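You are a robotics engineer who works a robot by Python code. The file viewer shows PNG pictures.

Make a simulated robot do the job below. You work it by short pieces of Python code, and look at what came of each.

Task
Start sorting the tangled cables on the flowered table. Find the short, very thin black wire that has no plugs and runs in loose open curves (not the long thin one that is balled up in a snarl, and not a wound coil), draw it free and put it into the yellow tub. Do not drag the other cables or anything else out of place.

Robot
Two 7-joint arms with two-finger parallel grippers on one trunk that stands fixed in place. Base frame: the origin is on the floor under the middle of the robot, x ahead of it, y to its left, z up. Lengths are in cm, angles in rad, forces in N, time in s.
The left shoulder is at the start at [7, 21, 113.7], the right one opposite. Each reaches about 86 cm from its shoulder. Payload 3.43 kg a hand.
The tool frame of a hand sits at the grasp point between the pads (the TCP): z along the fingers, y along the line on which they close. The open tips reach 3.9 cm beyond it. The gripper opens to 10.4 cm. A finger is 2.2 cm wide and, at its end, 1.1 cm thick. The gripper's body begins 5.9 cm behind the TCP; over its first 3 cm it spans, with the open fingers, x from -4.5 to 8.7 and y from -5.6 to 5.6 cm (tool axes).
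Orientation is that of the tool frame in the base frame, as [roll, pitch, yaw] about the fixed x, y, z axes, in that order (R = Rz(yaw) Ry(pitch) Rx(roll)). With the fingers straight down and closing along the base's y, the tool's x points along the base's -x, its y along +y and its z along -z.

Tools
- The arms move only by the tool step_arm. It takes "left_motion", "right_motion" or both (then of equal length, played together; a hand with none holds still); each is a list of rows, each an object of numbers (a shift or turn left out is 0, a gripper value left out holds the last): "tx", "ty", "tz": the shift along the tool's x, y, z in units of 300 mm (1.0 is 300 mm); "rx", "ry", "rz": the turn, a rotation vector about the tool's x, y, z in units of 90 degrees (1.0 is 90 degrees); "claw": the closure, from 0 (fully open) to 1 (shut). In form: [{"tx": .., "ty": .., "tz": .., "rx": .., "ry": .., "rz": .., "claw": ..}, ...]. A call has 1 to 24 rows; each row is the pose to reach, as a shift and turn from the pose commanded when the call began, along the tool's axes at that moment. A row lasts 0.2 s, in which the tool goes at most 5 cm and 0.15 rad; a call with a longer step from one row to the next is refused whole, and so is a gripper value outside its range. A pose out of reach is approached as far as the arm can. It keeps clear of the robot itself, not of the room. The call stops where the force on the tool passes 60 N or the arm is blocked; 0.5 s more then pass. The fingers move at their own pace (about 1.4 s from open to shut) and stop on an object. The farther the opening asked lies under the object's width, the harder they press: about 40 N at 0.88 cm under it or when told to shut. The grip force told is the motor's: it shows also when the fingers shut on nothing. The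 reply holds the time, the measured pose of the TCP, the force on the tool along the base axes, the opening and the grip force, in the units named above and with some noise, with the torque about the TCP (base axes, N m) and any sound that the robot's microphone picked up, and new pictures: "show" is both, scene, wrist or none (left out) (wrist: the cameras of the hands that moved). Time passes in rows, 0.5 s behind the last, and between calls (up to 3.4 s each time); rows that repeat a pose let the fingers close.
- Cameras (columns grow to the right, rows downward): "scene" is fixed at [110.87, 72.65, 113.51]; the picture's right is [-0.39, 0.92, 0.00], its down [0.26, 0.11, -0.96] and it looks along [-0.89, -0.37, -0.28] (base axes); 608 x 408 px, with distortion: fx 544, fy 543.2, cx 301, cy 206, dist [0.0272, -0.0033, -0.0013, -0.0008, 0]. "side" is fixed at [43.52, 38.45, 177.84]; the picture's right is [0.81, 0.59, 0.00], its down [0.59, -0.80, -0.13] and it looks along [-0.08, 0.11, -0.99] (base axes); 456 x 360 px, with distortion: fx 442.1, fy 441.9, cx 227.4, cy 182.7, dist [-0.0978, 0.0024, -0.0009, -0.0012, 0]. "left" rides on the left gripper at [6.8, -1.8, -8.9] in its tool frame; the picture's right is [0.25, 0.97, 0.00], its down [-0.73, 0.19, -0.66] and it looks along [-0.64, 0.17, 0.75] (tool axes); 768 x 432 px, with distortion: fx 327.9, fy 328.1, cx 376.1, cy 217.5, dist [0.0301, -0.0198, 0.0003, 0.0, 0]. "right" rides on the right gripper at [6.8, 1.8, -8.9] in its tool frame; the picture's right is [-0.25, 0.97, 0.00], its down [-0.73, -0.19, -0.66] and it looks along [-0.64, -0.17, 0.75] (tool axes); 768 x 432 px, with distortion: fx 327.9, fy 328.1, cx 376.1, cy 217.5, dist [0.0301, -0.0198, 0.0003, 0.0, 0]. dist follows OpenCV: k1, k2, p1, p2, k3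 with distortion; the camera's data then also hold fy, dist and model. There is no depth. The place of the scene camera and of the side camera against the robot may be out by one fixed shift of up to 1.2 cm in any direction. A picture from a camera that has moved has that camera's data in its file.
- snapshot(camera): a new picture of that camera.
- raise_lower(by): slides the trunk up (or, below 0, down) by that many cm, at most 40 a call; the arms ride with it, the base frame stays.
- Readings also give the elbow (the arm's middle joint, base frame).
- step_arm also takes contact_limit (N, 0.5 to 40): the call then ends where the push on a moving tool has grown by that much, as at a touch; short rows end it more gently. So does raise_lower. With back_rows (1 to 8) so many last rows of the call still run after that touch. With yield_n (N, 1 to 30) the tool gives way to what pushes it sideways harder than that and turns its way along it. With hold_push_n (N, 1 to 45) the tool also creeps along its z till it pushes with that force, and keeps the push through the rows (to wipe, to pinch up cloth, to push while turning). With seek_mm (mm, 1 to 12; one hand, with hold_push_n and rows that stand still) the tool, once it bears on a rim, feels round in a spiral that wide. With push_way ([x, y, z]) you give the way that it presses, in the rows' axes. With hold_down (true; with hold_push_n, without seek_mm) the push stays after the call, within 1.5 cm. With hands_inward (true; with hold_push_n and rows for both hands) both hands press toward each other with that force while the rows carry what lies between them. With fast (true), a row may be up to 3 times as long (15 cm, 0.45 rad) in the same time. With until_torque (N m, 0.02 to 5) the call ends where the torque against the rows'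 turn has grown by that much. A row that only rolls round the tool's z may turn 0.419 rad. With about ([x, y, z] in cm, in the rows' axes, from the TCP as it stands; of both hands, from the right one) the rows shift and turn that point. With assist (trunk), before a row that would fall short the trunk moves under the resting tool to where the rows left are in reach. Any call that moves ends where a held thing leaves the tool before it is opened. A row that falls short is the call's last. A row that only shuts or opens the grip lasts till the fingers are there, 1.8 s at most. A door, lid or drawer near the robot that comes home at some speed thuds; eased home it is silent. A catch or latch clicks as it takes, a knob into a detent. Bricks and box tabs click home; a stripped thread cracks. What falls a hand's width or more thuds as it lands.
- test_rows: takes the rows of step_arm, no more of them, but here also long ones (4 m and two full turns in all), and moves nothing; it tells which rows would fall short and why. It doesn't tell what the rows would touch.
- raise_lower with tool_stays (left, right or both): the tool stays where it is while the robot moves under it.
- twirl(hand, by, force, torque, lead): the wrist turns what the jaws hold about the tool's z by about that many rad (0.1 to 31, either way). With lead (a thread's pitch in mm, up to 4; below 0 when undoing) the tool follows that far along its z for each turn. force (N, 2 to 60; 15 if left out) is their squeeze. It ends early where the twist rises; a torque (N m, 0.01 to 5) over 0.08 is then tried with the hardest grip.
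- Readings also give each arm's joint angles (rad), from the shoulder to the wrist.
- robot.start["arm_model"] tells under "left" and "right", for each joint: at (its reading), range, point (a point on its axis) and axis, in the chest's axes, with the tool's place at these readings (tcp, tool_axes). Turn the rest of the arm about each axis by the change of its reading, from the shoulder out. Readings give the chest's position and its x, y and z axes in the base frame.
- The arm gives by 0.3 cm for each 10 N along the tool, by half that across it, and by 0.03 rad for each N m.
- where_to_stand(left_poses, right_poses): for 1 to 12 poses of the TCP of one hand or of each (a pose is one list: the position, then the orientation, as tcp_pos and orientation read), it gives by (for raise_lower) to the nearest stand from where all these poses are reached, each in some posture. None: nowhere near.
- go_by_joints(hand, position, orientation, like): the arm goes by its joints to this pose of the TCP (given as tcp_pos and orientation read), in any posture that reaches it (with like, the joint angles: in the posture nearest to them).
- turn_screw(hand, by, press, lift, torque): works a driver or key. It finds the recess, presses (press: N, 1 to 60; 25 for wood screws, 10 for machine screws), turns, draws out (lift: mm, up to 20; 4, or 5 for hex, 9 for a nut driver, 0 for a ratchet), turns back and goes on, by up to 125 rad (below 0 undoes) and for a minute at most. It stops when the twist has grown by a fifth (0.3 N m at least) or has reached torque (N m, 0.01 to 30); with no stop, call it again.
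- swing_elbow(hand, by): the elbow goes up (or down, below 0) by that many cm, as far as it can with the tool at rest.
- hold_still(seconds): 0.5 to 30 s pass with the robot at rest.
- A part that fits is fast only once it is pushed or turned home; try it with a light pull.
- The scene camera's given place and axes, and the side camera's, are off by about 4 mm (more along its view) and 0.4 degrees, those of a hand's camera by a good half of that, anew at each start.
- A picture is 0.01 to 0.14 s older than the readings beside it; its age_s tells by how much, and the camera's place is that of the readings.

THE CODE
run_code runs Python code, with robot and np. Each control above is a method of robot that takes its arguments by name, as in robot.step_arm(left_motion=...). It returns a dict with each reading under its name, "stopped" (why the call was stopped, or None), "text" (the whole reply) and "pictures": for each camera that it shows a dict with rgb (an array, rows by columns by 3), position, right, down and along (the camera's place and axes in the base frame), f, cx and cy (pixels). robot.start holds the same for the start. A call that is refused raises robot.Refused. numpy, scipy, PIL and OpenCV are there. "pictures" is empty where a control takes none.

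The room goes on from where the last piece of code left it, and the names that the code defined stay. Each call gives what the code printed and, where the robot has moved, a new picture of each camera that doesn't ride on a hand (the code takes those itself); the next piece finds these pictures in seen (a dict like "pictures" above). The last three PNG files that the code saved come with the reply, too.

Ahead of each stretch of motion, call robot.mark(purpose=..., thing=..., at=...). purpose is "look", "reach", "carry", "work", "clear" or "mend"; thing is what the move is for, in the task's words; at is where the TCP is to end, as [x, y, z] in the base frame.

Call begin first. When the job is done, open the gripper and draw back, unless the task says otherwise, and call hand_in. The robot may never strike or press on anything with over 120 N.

Request:
begin()

```text
The code runs in /workdir/runs/start0.
time_s: 0.0
left_tcp_pos: [35.58, 41.31, 102.08]
left_orientation: [3.141, 0.0, -3.141]
left_wrist_force: [0.1, 0.3, 0.5]
left_ft_torque: [0.01, -0.02, 0.04]
left_grip_width: 10.4
left_grip_force: 0.1
left_joint angles: [-0.185, 2.178, 0.267, 2.162, -1.239, 0.504, 2.389]
left_elbow: [13.68, 49.52, 133.64]
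right_tcp_pos: [30.9, 0.59, 109.32]
right_orientation: [-3.141, 0.001, -3.139]
right_wrist_force: [-0.1, -0.5, 0.4]
right_ft_torque: [0.02, 0.0, 0.02]
right_grip_width: 10.37
right_grip_force: 0.1
right_joint angles: [2.37, 0.168, -1.527, 2.175, -1.189, 0.728, -2.541]
right_elbow: [31.57, -24.12, 139.26]
trunk travel left (down, up): [-63.1, 30.9]
chest position: [0.41, 0.17, 113.66]
chest axes: [[1.0, 0.0004, -0.0027], [-0.0004, 1.0, -0.0018], [0.0027, 0.0018, 1.0]]
at 0 s; pictures: scene, side
```

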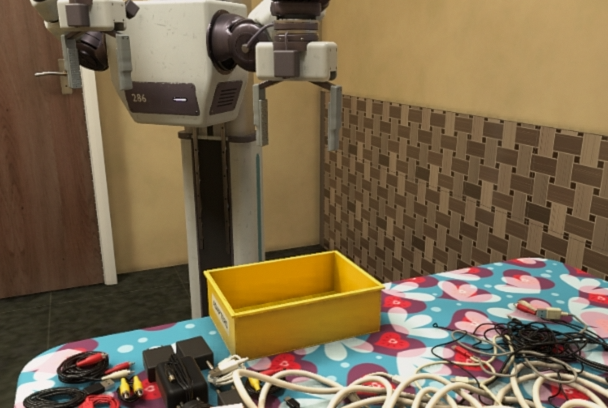

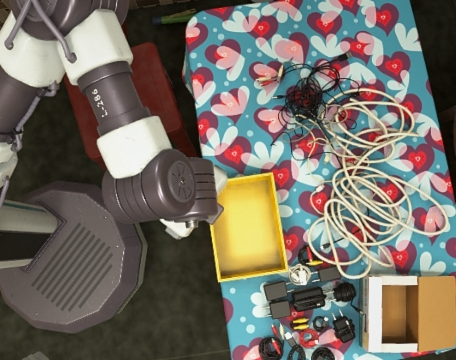

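```python
from PIL import Image
import cv2
print(robot.start.keys())
P={}
for c in ['scene','side','left','right']:
    r=robot.snapshot(camera=c)
    P[c]=r['pictures'][c]
    print(c,{k:(v if k!='rgb' else v.shape) for k,v in P[c].items()})
def up(img,name,box=None,s=3):
    im=Image.fromarray(img)
    if box: im=im.crop(box)
    im=im.resize((int(im.width*s),int(im.height*s)),Image.BICUBIC); im.save(name)
up(P['side']['rgb'],'a.png',(230,30,456,230),5)
up(P['scene']['rgb'],'b.png',(380,270,608,408),5)
up(P['left']['rgb'],'c.png',None,1.6)
```

```text
dict_keys(['stopped', 'text', 'time_s', 'left_tcp_pos', 'left_orientation', 'left_wrist_force', 'left_ft_torque', 'left_grip_width', 'left_grip_force', 'left_joint angles', 'left_elbow', 'right_tcp_pos', 'right_orientation', 'right_wrist_force', 'right_ft_torque', 'right_grip_width', 'right_grip_force', 'right_joint angles', 'right_elbow', 'trunk travel left (down, up)', 'chest position', 'chest axes', 'pictures', 'arm_model'])
scene {'position': array([110.87,  72.65, 113.51]), 'right': array([-0.3864,  0.9223,  0.    ]), 'down': array([ 0.2567,  0.1075, -0.9605]), 'along': array([-0.8859, -0.3711, -0.2783]), 'f': 544.0, 'cx': 301.0, 'cy': 206.0, 'fy': 543.2, 'dist': array([ 0.0272, -0.0033, -0.0013, -0.0008,  0.    ]), 'model': 'radial', 'age_s': 0.094, 'rgb': (408, 608, 3)}
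side {'position': array([ 43.52,  38.45, 177.84]), 'right': array([0.8052, 0.5929, 0.    ]), 'down': array([ 0.5878, -0.7983, -0.1314]), 'along': array([-0.0779,  0.1058, -0.9913]), 'f': 442.1, 'cx': 227.4, 'cy': 182.7, 'fy': 441.9, 'dist': array([-0.0978,  0.0024, -0.0009, -0.0012,  0.    ]), 'model': 'radial', 'age_s': 0.089, 'rgb': (360, 456, 3)}
left {'position': array([ 28.96,  39.41, 110.9 ]), 'right': array([-2.536e-01,  9.673e-01,  2.000e-04]), 'down': array([0.7315, 0.1916, 0.6543]), 'along': array([ 0.6329,  0.1661, -0.7562]), 'f': 327.9, 'cx': 376.1, 'cy': 217.5, 'fy': 328.1, 'dist': array([ 0.0301, -0.0198,  0.0003,  0.    ,  0.    ]), 'model': 'radial', 'age_s': 0.063, 'rgb': (432, 768, 3)}
right {'position': array([ 24.15,   2.54, 118.37]), 'right': array([0.2522, 0.9677, 0.0011]), 'down': array([ 0.7294, -0.1908,  0.6569]), 'along': array([ 0.6359, -0.1648, -0.754 ]), 'f': 327.9, 'cx': 376.1, 'cy': 217.5, 'fy': 328.1, 'dist': array([ 0.0301, -0.0198,  0.0003,  0.    ,  0.    ]), 'model': 'radial', 'age_s': 0.07, 'rgb': (432, 768, 3)}
at 0 s; pictures: a.png, b.png, c.png
```

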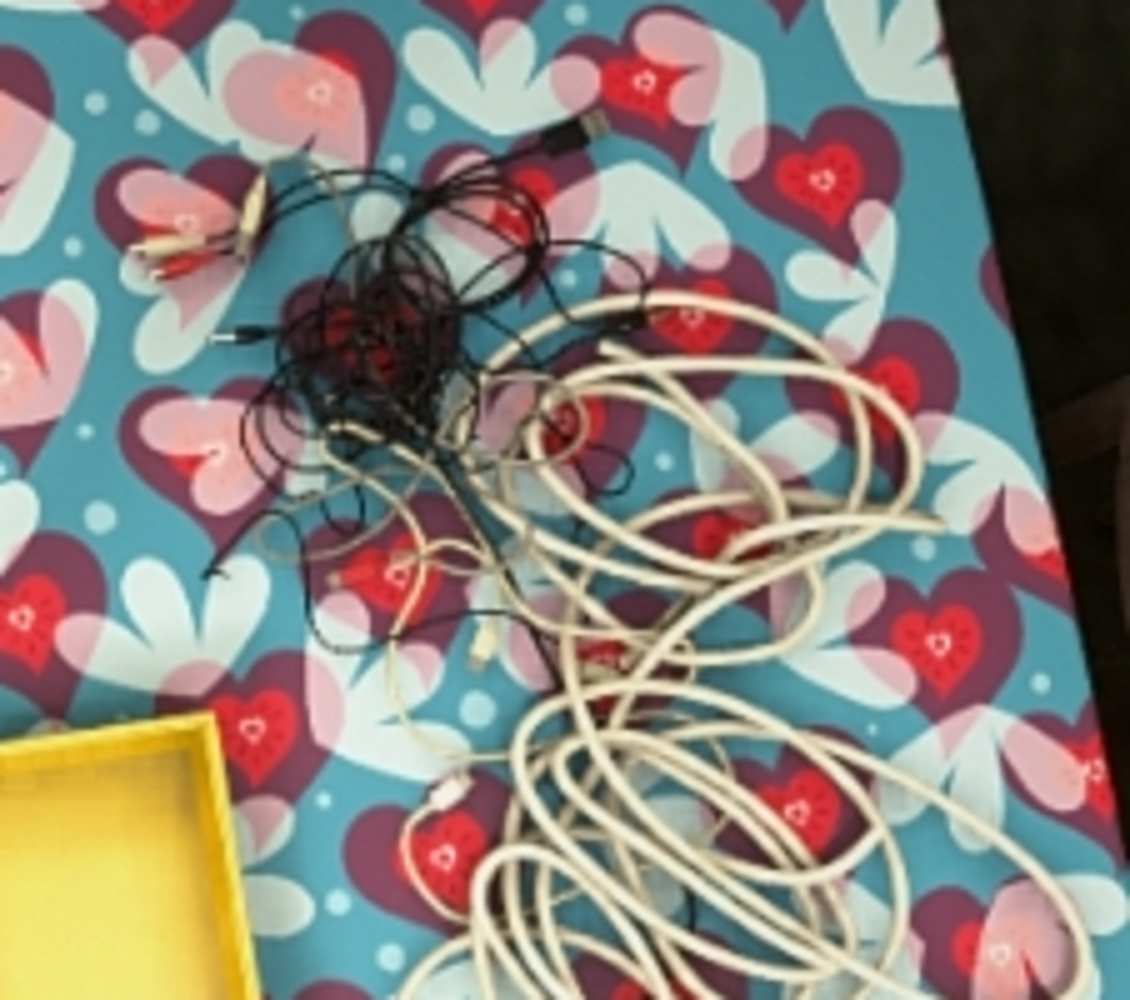

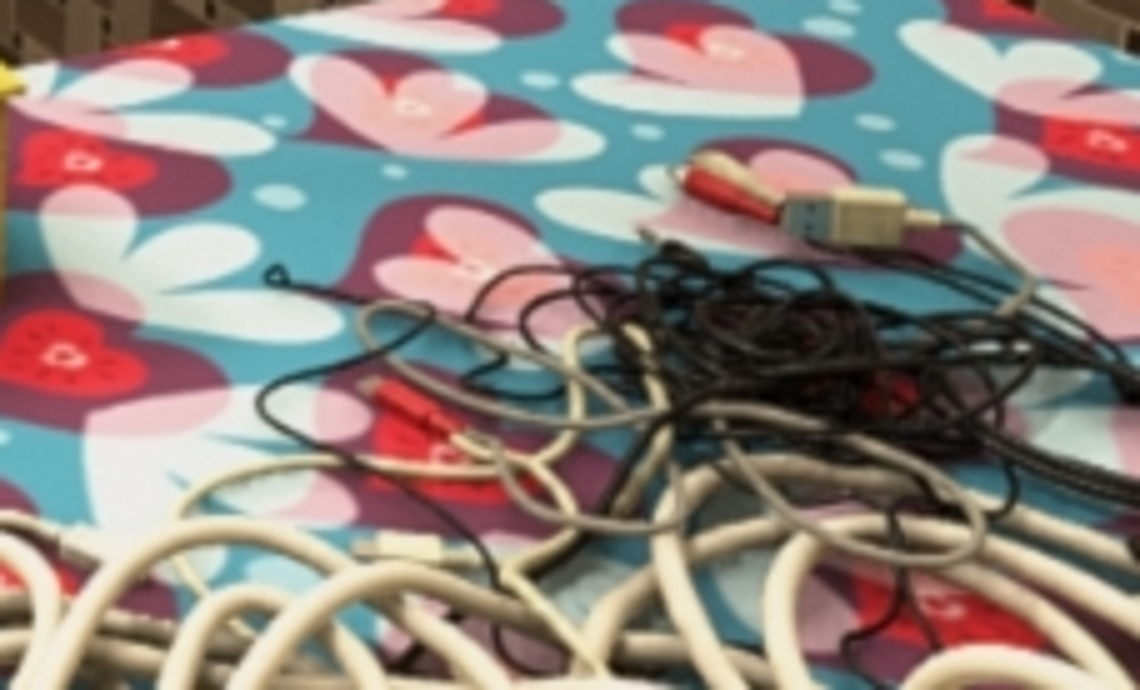

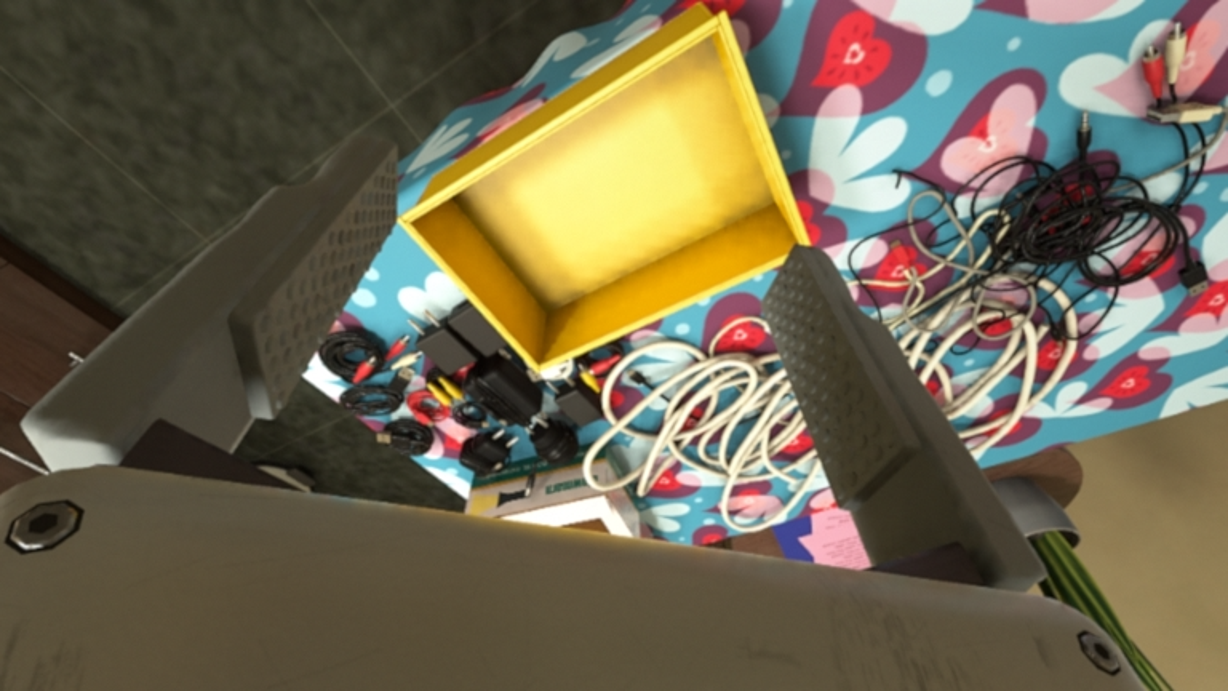

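```python
def ray(p,u,v):
    K=np.array([[p['f'],0,p['cx']],[0,p.get('fy',p['f']),p['cy']],[0,0,1]])
    x,y=cv2.undistortPointsIter(np.array([[[u,v]]],float),K,np.array(p['dist']),None,None,(3,100,1e-9))[0,0]
    d=x*p['right']+y*p['down']+p['along']
    return np.array(p['position']),d/np.linalg.norm(d)
def proj(p,X):
    X=np.atleast_2d(X)-p['position']
    c=np.stack([X@p['right'],X@p['down'],X@p['along']],1)
    K=np.array([[p['f'],0,p['cx']],[0,p.get('fy',p['f']),p['cy']],[0,0,1]])
    return cv2.projectPoints(c,np.zeros(3),np.zeros(3),K,np.array(p['dist']))[0][:,0]
def tri(*obs):
    A=np.zeros((3,3));b=np.zeros(3);rs=[]
    for p,u,v in obs:
        o,d=ray(p,u,v);M=np.eye(3)-np.outer(d,d);A+=M;b+=M@o;rs.append((o,M))
    X=np.linalg.solve(A,b)
    return X.round(2),[round(float(np.linalg.norm(M@(X-o))),2) for o,M in rs]
def onz(p,u,v,z):
    o,d=ray(p,u,v);return (o+d*(z-o[2])/d[2]).round(2)
S=lambda u,v:(P['side'],230+(u+.5)/5-.5,30+(v+.5)/5-.5)
C=lambda u,v:(P['scene'],380+(u+.5)/5-.5,270+(v+.5)/5-.5)
L=lambda u,v:(P['left'],(u+.5)/1.6-.5,(v+.5)/1.6-.5)
print('dot',tri(S(99,517),C(279,196),L(939,82)))
print('heart',tri(S(20,618),C(64,356),L(853,54)))
print('wire end',tri(S(207,575),C(270,283),L(897,172)))
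print('heart2',tri(S(400,574),C(447,457),L(903,273)))
up(P['left']['rgb'],'c.png',(500,70,700,270),6)
up(P['side']['rgb'],'a.png',(260,110,380,230),9)
up(P['right']['rgb'],'b.png',None,1.8)
```

```text
dot (array([32.48, 62.24, 74.81]), [0.07, 0.07, 0.06])
heart (array([32.67, 57.18, 69.04]), [0.88, 1.45, 1.47])
wire end (array([38.24, 63.01, 74.92]), [0.13, 0.03, 0.15])
heart2 (array([45.53, 68.66, 74.76]), [0.26, 0.06, 0.23])
at 0 s; pictures: c.png, a.png, b.png
```

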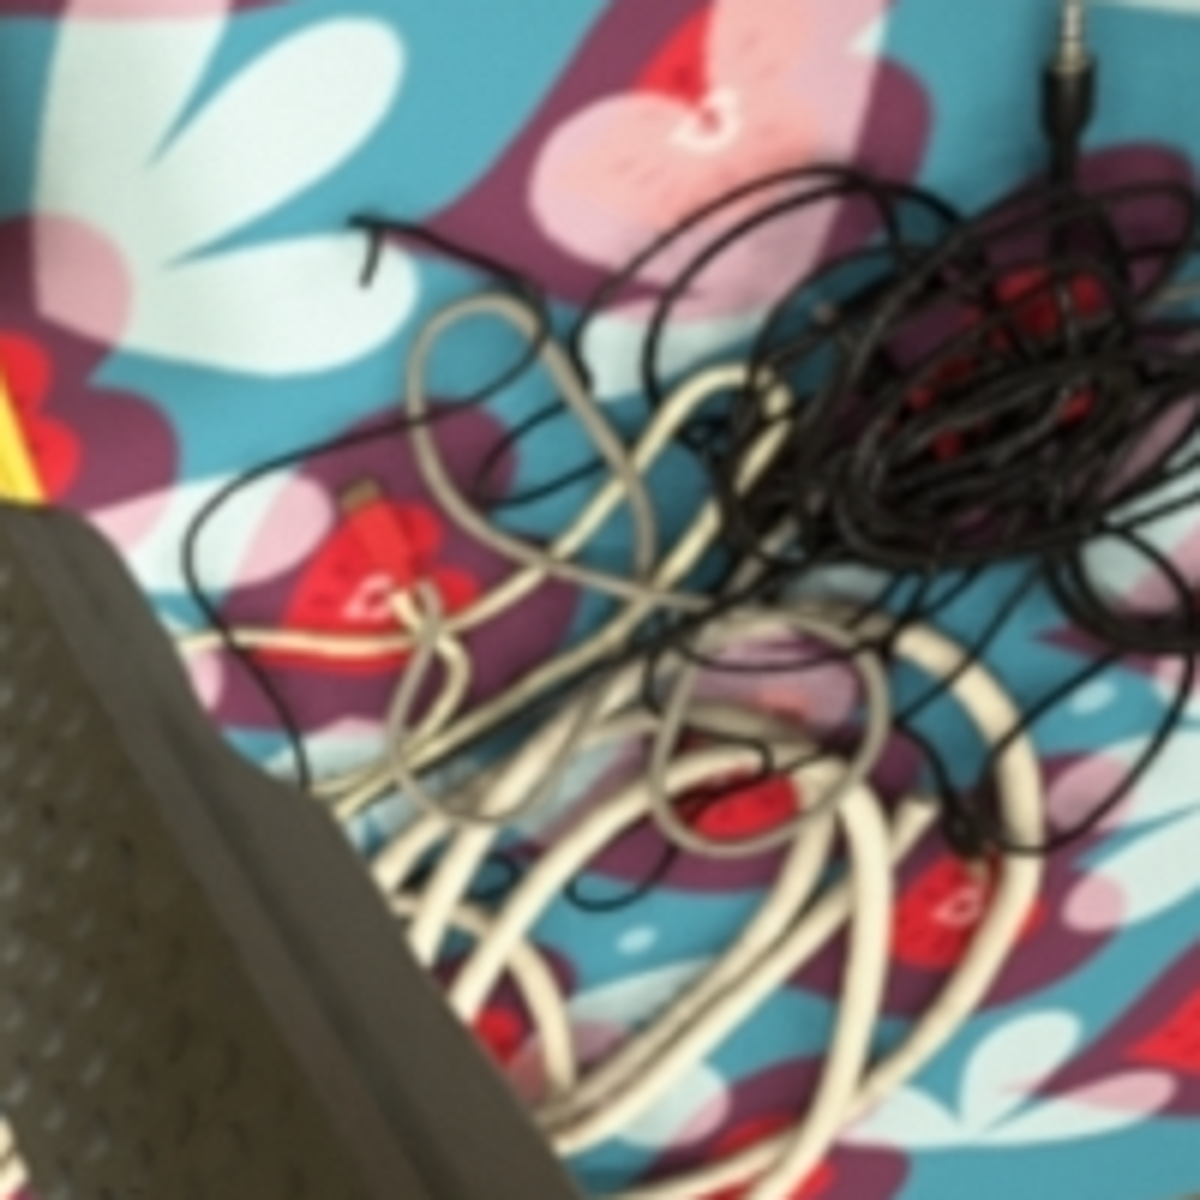

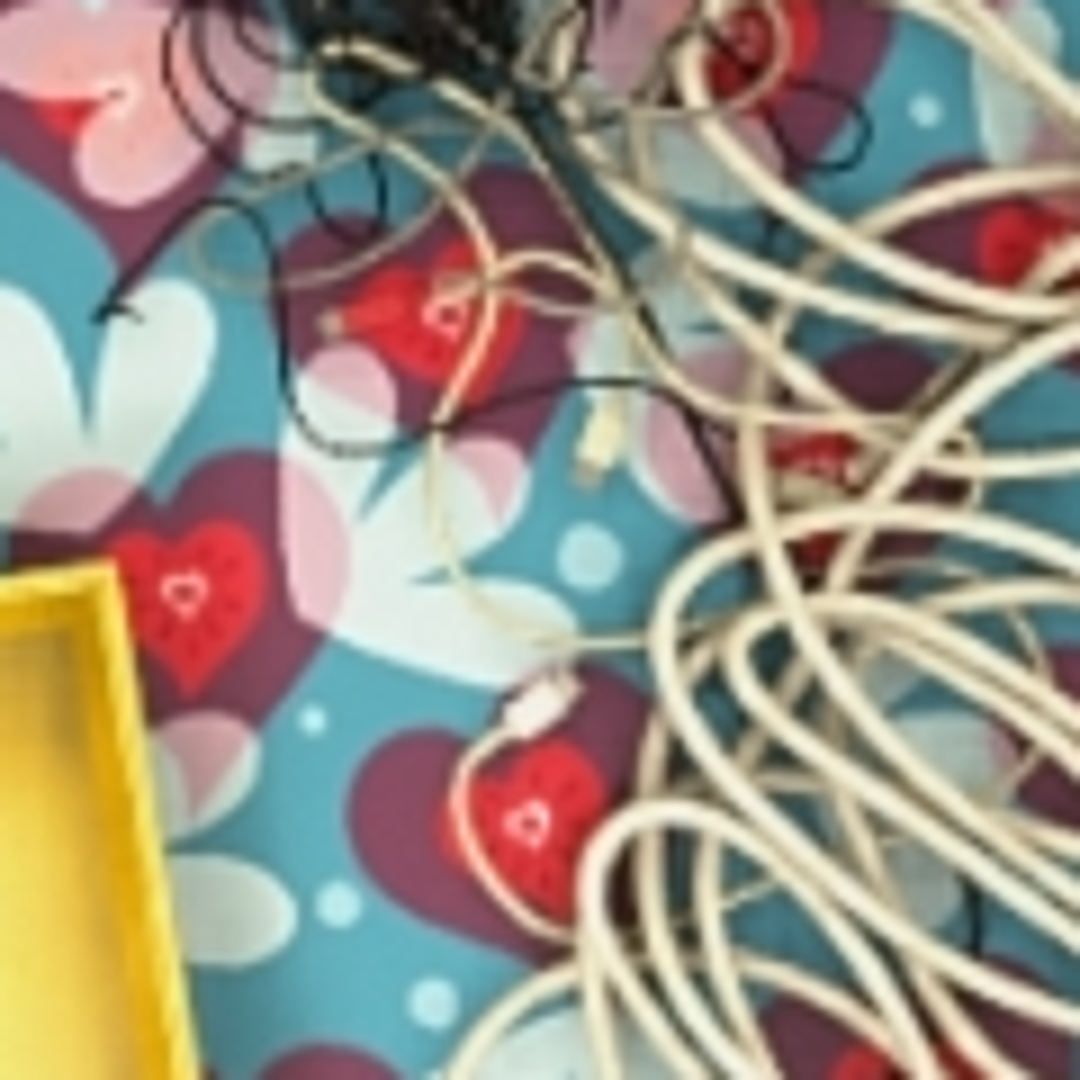

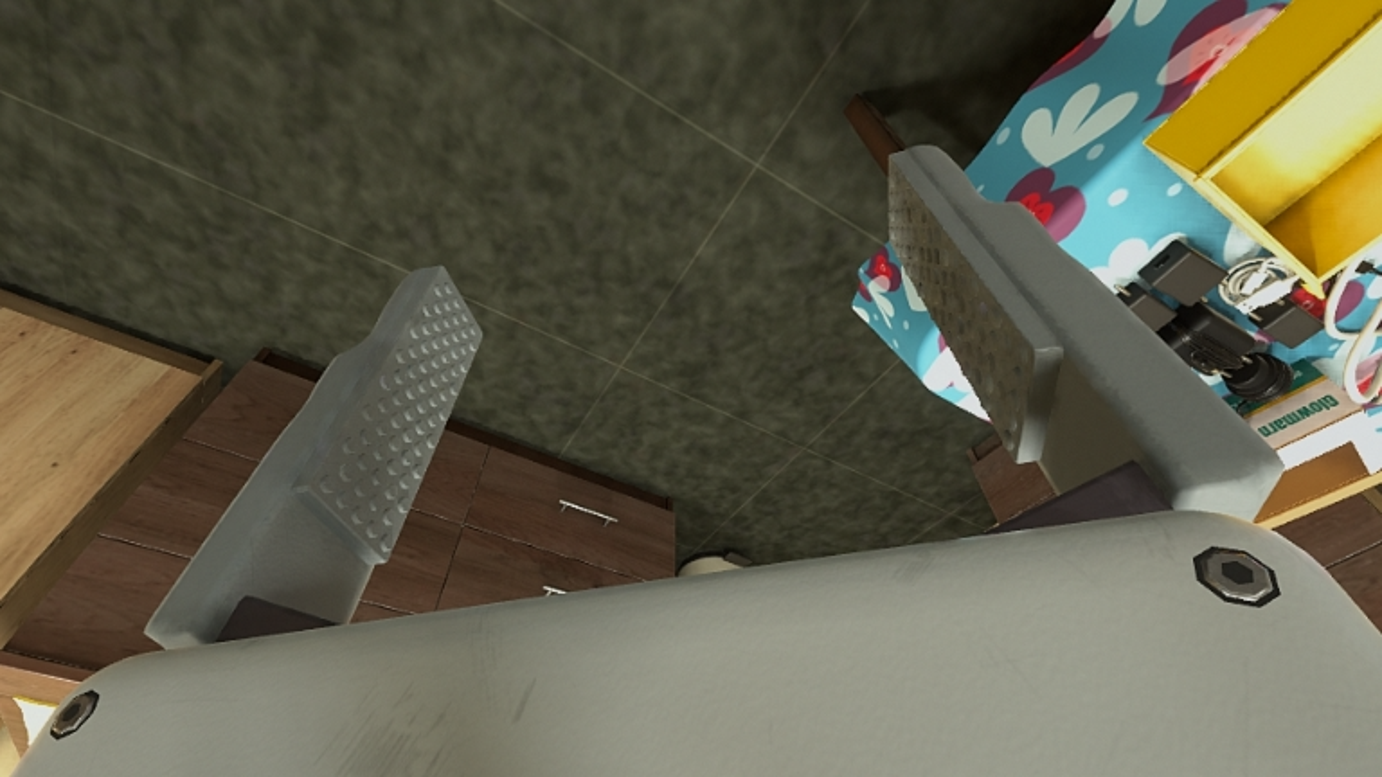

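```python
def avg(c,n=8):
    ps=[robot.snapshot(camera=c)['pictures'][c] for _ in range(n)]
    p=dict(ps[-1]);p['rgb']=np.mean([q['rgb'].astype(float) for q in ps],0).round().astype(np.uint8)
    for k in ['position','right','down','along']: p[k]=np.mean([q[k] for q in ps],0)
    return p
P0={c:avg(c) for c in ['scene','side','left']}
def up(img,name,box=None,s=3,sh=0.8,g=1.0):
    im=img.astype(np.float32)
    im=np.clip(im+sh*(im-cv2.GaussianBlur(im,(0,0),1.0)),0,255)
    im=(255*(im/255)**g).astype(np.uint8)
    im=Image.fromarray(im)
    if box: im=im.crop(box)
    im=im.resize((int(im.width*s),int(im.height*s)),Image.LANCZOS); im.save(name)
up(P0['side']['rgb'],'a.png',(260,100,380,200),10,g=.8)
up(P0['scene']['rgb'],'b.png',(420,308,560,408),9,g=.8)
up(P0['left']['rgb'],'c.png',(510,90,650,250),7,g=.8)
```

```text
at 0 s; pictures: a.png, b.png, c.png
```

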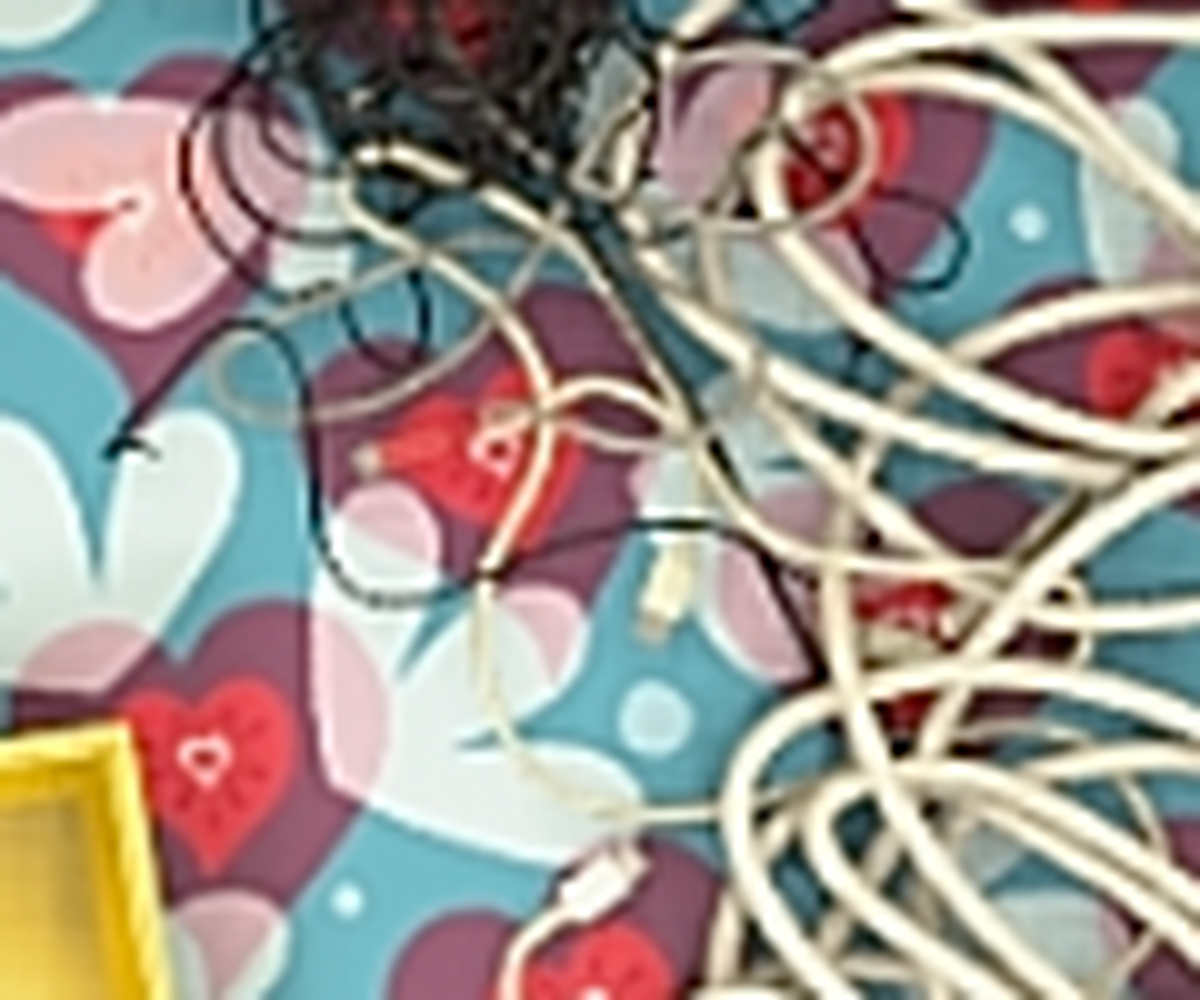

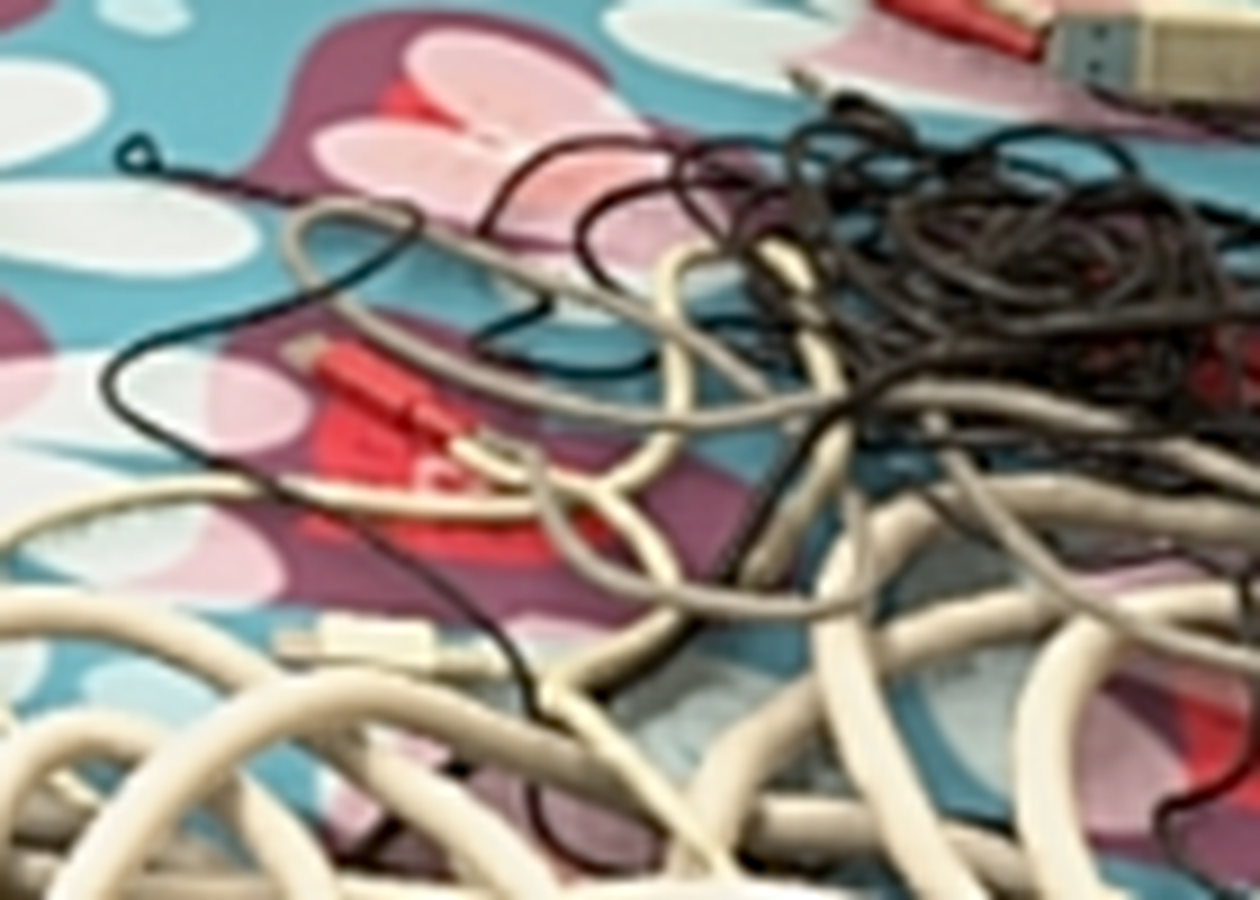

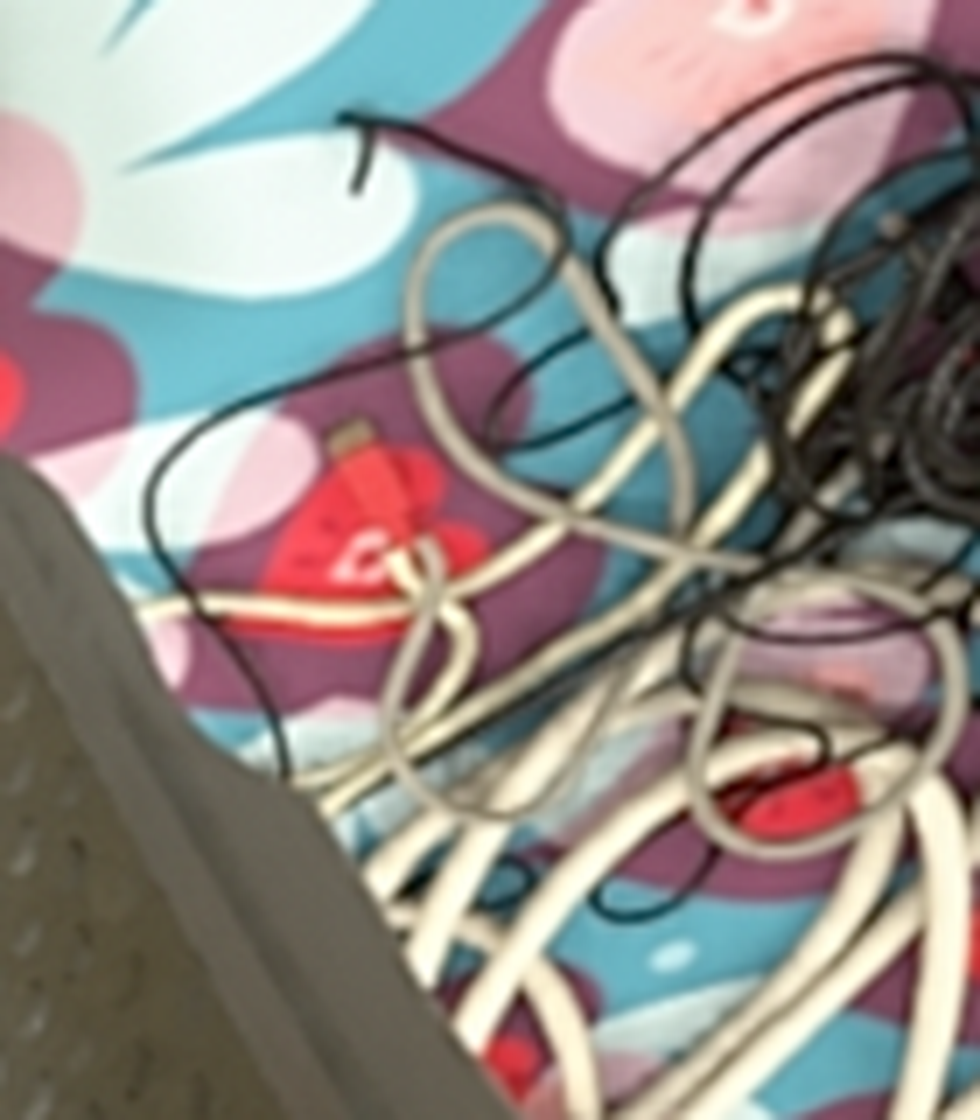

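```python
def Z(p,x0,y0,s): return lambda u,v:(p,x0+(u+.5)/s-.5,y0+(v+.5)/s-.5)
S=Z(P0['side'],260,100,10);C=Z(P0['scene'],420,308,9);L=Z(P0['left'],510,90,7)
from scipy.interpolate import splprep,splev
def dense(pts,n=400):
    t,_=splprep(np.array(pts,float).T,s=0,k=2);return np.array(splev(np.linspace(0,1,n),t)).T
sp=[(115,445),(150,400),(200,345),(245,322),(285,345),(310,410),(315,490),(325,555),(355,592),(400,602),(450,590),(490,573),(560,545),(620,528),(680,524),(740,540)]
cp=dense([(125,165),(200,180),(300,200),(400,205),(420,220),(380,262),(320,293),(230,322),(140,348),(106,385),(135,422),(200,458),(270,487),(350,525),(430,580),(500,640),(530,700),(533,810),(560,855),(650,868)])
lp=dense([(340,118),(420,130),(500,172),(555,215),(563,250),(520,305),(420,348),(320,377),(220,415),(160,470),(150,510),(165,560),(200,607),(250,675),(280,740),(287,778)])
def match(A,a,B,bs):
    res=[tri(A(*a),B(*b)) for b in bs]
    c=[(e[0],i,X) for i,(X,e) in enumerate(res) if 74<X[2]<79]
    c.sort(key=lambda t:t[0]);return c[0] if c else None
for a in sp: print(a,match(S,a,C,cp),match(S,a,L,lp))
print('cross grey',tri(S(310,412),C(322,292),L(418,348)))
print('cross cream',tri(S(488,574),C(272,487),L(200,607)))
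print('red plug tip',tri(S(368,458),C(303,352),L(350,437)))
print('far end?',tri(S(860,350),L(520,880)))
print('pink heart notch',tri(S(130,205),C(470,135)))
up(P0['side']['rgb'],'a.png',(190,150,320,300),7)
up(P0['scene']['rgb'],'b.png',(190,235,400,375),6)
up(P0['left']['rgb'],'c.png',(230,0,530,250),4)
```

```text
(115, 445) (0.01, 1, array([38.3 , 63.04, 75.  ])) (0.0, 0, array([38.26, 63.23, 74.25]))
(150, 400) (0.01, 26, array([38.34, 64.44, 74.98])) (0.07, 30, array([38.23, 64.73, 74.03]))
(200, 345) (0.01, 57, array([38.53, 66.19, 75.19])) (0.0, 63, array([38.47, 66.51, 74.03]))
(245, 322) (0.0, 92, array([39.06, 67.37, 74.93])) (0.01, 105, array([39.08, 67.16, 75.7 ]))
(285, 345) (0.0, 94, array([40.17, 67.35, 75.41])) (0.01, 128, array([40.15, 67.42, 75.17]))
(310, 410) (0.0, 116, array([41.56, 66.45, 75.24])) (0.01, 171, array([41.53, 66.66, 74.52]))
(315, 490) (0.0, 148, array([42.77, 65.  , 74.97])) (0.0, 218, array([42.76, 65.18, 74.29]))
(325, 555) (0.0, 173, array([43.87, 63.91, 74.77])) (0.01, 255, array([43.86, 63.98, 74.53]))
(355, 592) (0.11, 182, array([44.93, 63.7 , 74.85])) (0.0, 288, array([44.95, 63.4 , 75.63]))
(400, 602) (0.03, 183, array([45.94, 63.92, 75.43])) (0.17, 294, array([45.85, 64.23, 74.53]))
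(450, 590) (0.0, 203, array([46.74, 64.86, 75.27])) (0.15, 308, array([46.68, 65.29, 74.04]))
(490, 573) (0.0, 154, array([47.2 , 65.21, 77.35])) (0.13, 324, array([47.23, 66.18, 74.09]))
(560, 545) (0.0, 130, array([48.09, 66.43, 78.44])) (0.14, 350, array([48.2 , 67.77, 74.03]))
(620, 528) (0.01, 275, array([49.14, 68.38, 75.69])) (0.12, 399, array([48.99, 68.16, 76.79]))
(680, 524) (0.01, 295, array([50.22, 69.25, 75.89])) (0.2, 398, array([50.15, 69.74, 74.78]))
(740, 540) (0.01, 302, array([51.54, 69.59, 76.55])) None
cross grey (array([41.4 , 66.44, 75.07]), [0.18, 0.06, 0.16])
cross cream (array([47.05, 66.12, 74.83]), [0.35, 0.4, 0.15])
red plug tip (array([43.18, 66.39, 75.01]), [0.16, 0.06, 0.14])
far end? (array([51.25, 75.81, 74.91]), [0.18, 0.18])
pink heart notch (array([35.19, 67.99, 75.05]), [0.05, 0.05])
at 0 s; pictures: a.png, b.png, c.png
```

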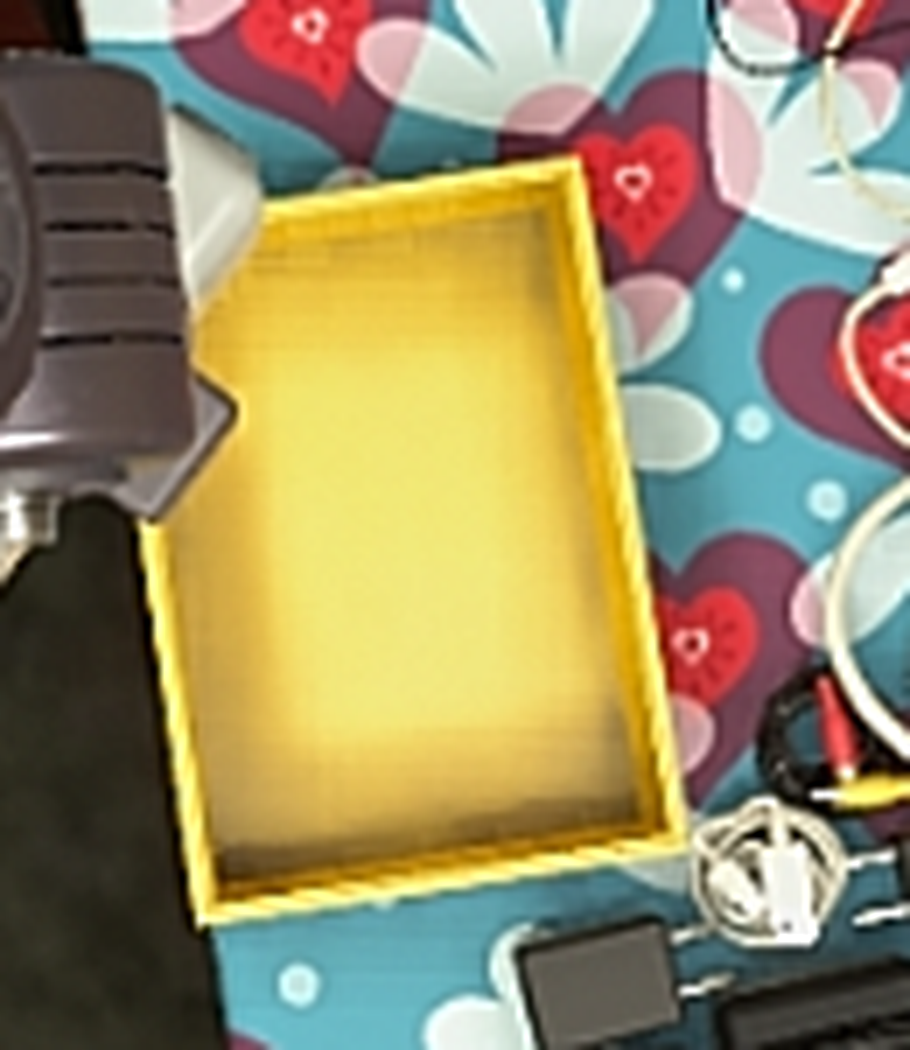

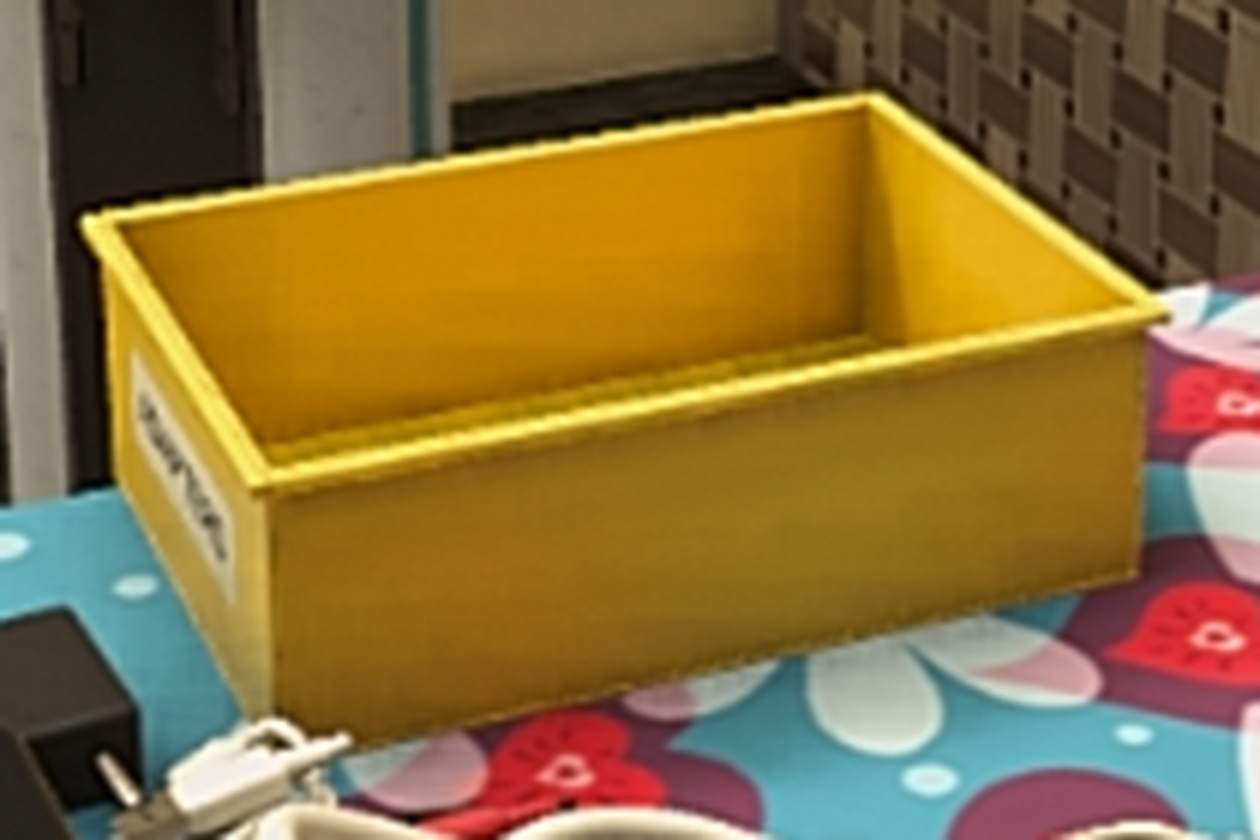

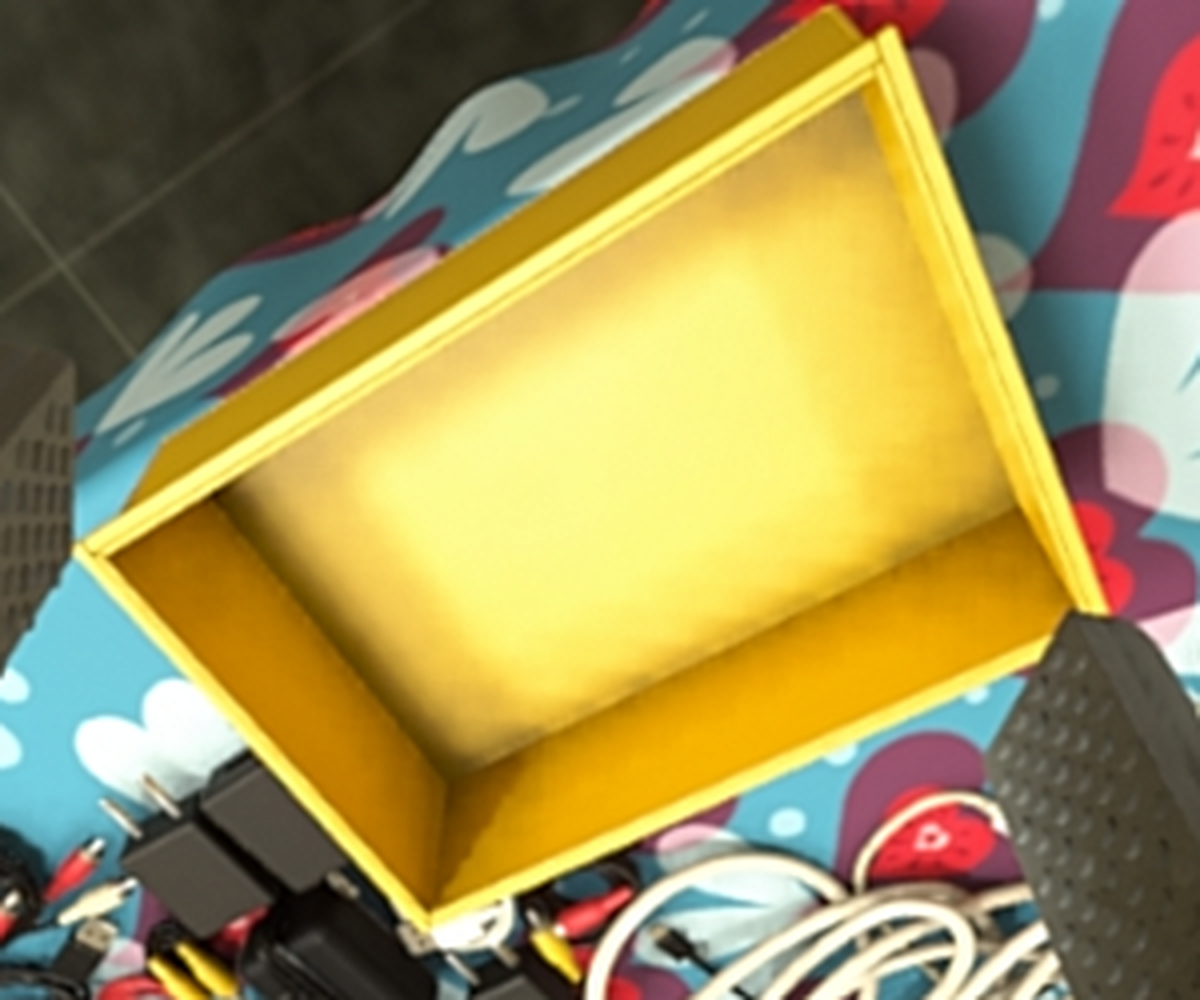

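```python
S2=Z(P0['side'],190,150,7);C2=Z(P0['scene'],190,235,6);L2=Z(P0['left'],230,0,4)
A_=tri(S2(200,925),C2(82,220),L2(76,548));B_=tri(S2(685,850),C2(255,485),L2(425,932));C_=tri(S2(578,157),C2(1168,312));D_=tri(C2(872,92),L2(892,28))
print(A_,B_,C_,D_)
rim=np.array([A_[0],B_[0],C_[0],D_[0]]);print(rim.mean(0),np.linalg.norm(rim-np.roll(rim,1,0),axis=1))
print('tablepts',tri(S2(634,180),C2(1216,636)),tri(S2(735,280),C2(1133,735)),tri(S2(753,423),C2(930,779)),tri(S2(298,985),C2(135,587)))
from scipy.spatial.transform import Rotation as Rot, Slerp
def Rdown(a): # a: turn about base z from start attitude
    return Rot.from_euler('z',a)*Rot.from_matrix(np.diag([-1.,1,-1]))
for a in [-60,-45,-30,0,30,60,90]:
    e=Rdown(np.radians(a)).as_euler('xyz')
    print(a,robot.where_to_stand(left_poses=[[44.5,63.7,78.7,*e],[44,60,105,*e],[46,40,85,*e]])['text'])
print(robot.start['arm_model']['left'])
```

```text
(array([47.04, 30.53, 81.36]), [0.26, 0.43, 0.67]) (array([57.61, 41.24, 81.42]), [0.34, 0.22, 0.53]) (array([42.49, 56.48, 81.78]), [0.03, 0.03]) (array([31.73, 45.78, 81.91]), [0.26, 0.26])
[44.7175 43.5075 81.6175] [21.61622307 15.04767756 21.47094781 15.17512768]
tablepts (array([44.38, 58.33, 74.8 ]), [0.08, 0.08]) (array([49.09, 57.61, 74.74]), [0.1, 0.1]) (array([52.36, 54.05, 74.69]), [0.11, 0.11]) (array([50.35, 31.36, 73.39]), [1.62, 1.62])
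-60 by: 0.0
-45 by: 0.0
-30 by: 0.0
0 by: 0.0
30 by: 0.0
60 by: 0.0
90 by: 0.0
{'at': [-0.18588, 2.17817, 0.26686, 2.16316, -1.23953, 0.50457, 2.38883], 'range': [[-1.15192, 2.96706], [-0.40143, 2.56563], [-2.56563, 2.56563], [0.03491, 2.51327], [-1.46608, 1.46608], [-2.00713, 2.00713], [-3.00197, 3.00197]], 'point': [[6.69, 13.68, 0.07], [6.69, 20.75, 0.08], [7.8, 29.49, 6.07], [13.38, 49.42, 20.17], [32.3, 38.22, 15.32], [35.0, 40.74, 8.71], [35.02, 40.76, 3.21]], 'axis': [[0.0, -1.0, -0.0018], [0.9833, 0.0003, -0.1821], [-0.1039, -0.8202, -0.5626], [0.115, 0.5519, -0.8259], [-0.6378, -0.5964, -0.4873], [-0.6827, 0.7307, -0.0005], [-0.0037, -0.0027, 1.0]], 'slides': [False, False, False, False, False, False, False], 'tcp': [35.07, 40.8, -11.24], 'tool_axes': [[-1.0, 0.0013, -0.0037], [0.0012, 1.0, 0.0027], [0.0037, 0.0027, -1.0]]}
at 0 s; pictures: scene, side
```

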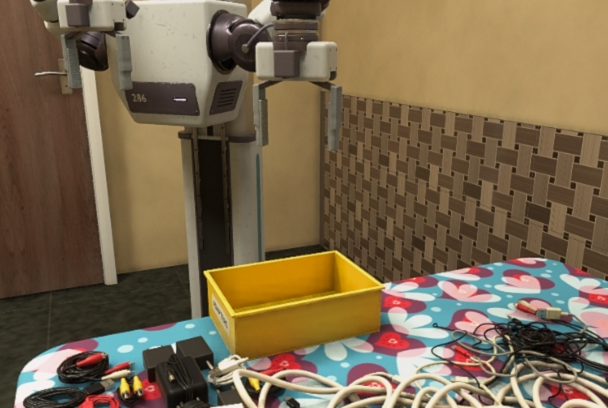

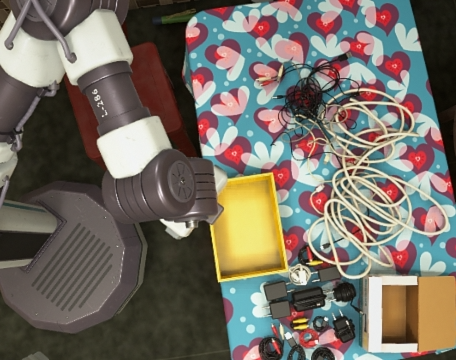

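```python
cmd={'p':np.array(robot.start['left_tcp_pos'],float),'R':Rdown(0),'c':0.0}
def claw(w): return float(np.clip(1-w/10.4,0,1))
def mkrows(poses):
    rows=[]
    for p,R,c in poses:
        t=cmd['R'].inv().apply(np.array(p)-cmd['p'])/30
        r=(cmd['R'].inv()*R).as_rotvec()/(np.pi/2)
        d=dict(zip(['tx','ty','tz','rx','ry','rz'],map(float,[*t,*r])))
        if c is not None:d['claw']=float(c)
        rows.append(d)
    return rows
def bez(pts,s):
    pts=[np.array(q,float) for q in pts]
    while len(pts)>1: pts=[a+(b-a)*s for a,b in zip(pts,pts[1:])]
    return pts[0]
def path(ctrl,n,R=None,c=None,ease=True):
    pts=[cmd['p']]+list(ctrl);R=cmd['R'] if R is None else R
    ss=np.linspace(0,1,300);X=np.array([bez(pts,s) for s in ss]);l=np.r_[0,np.cumsum(np.linalg.norm(np.diff(X,axis=0),axis=1))]
    dr=(R*cmd['R'].inv()).as_rotvec();out=[]
    for i in range(1,n+1):
        t=i/n;e=(0.35*t+0.65*(1-np.cos(np.pi*t))/2) if ease else t
        s=np.interp(e*l[-1],l,ss) if l[-1]>1e-9 else e
        out.append((bez(pts,s),Rot.from_rotvec(dr*e)*cmd['R'],c))
    return out
def show(r):
    print({k:r[k] for k in ['stopped','time_s','left_tcp_pos','left_orientation','left_wrist_force','left_grip_width','left_grip_force','left_joint angles','left_elbow']})
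def go(poses,**kw):
    r=robot.step_arm(left_motion=mkrows(poses),**kw)
    if r['stopped'] is None: cmd['p']=np.array(poses[-1][0]);cmd['R']=poses[-1][1]
    else: cmd['p']=np.array(r['left_tcp_pos'],float);print(r['text'])
    show(r);return r
ps=path([[43.5,60,98],[45,63.7,84.5]],11,c=claw(3.0))
t=robot.test_rows(left_motion=mkrows(ps));print(t['text'])
```

```text
every row is in reach
at 0 s; pictures: scene, side
```

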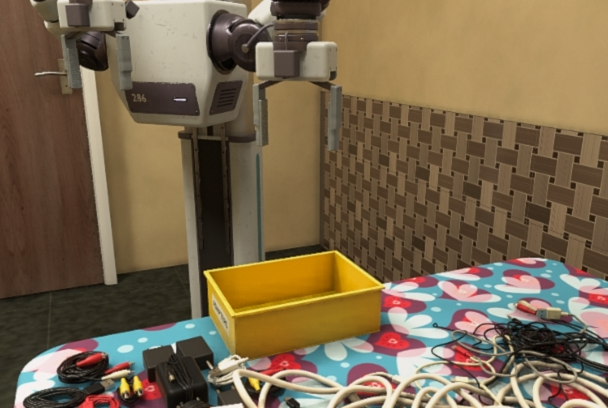

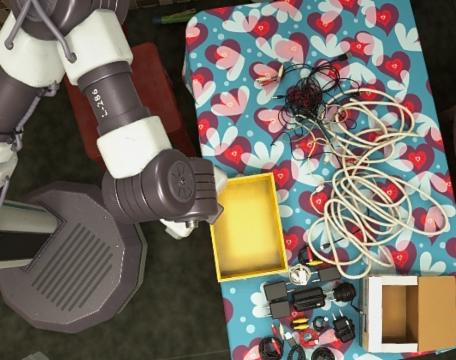

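```python
robot.mark(purpose="reach",thing="short thin black wire",at=[45,63.7,78.7])
ps=path([[43.5,60,98],[45,63.7,84.5]],11,c=claw(2.2))
r=go(ps)
P1={c:avg(c,6) for c in ['left','scene']}
up(P1['left']['rgb'],'a.png',None,2,g=.85)
up(P1['left']['rgb'],'b.png',(340,60,680,330),4,g=.85)
up(P1['scene']['rgb'],'c.png',(380,248,580,408),6,g=.85)
```

```text
{'stopped': None, 'time_s': 3.5, 'left_tcp_pos': [45.01, 63.44, 84.61], 'left_orientation': [3.141, 0.001, 3.14], 'left_wrist_force': [0.3, 0.3, 0.4], 'left_grip_width': 2.24, 'left_grip_force': 0.1, 'left_joint angles': [-1.021, 2.168, 0.157, 1.115, -0.777, 0.648, 1.766], 'left_elbow': [26.09, 49.63, 121.56]}
at 4 s; pictures: scene, side, a.png, b.png, c.png
```

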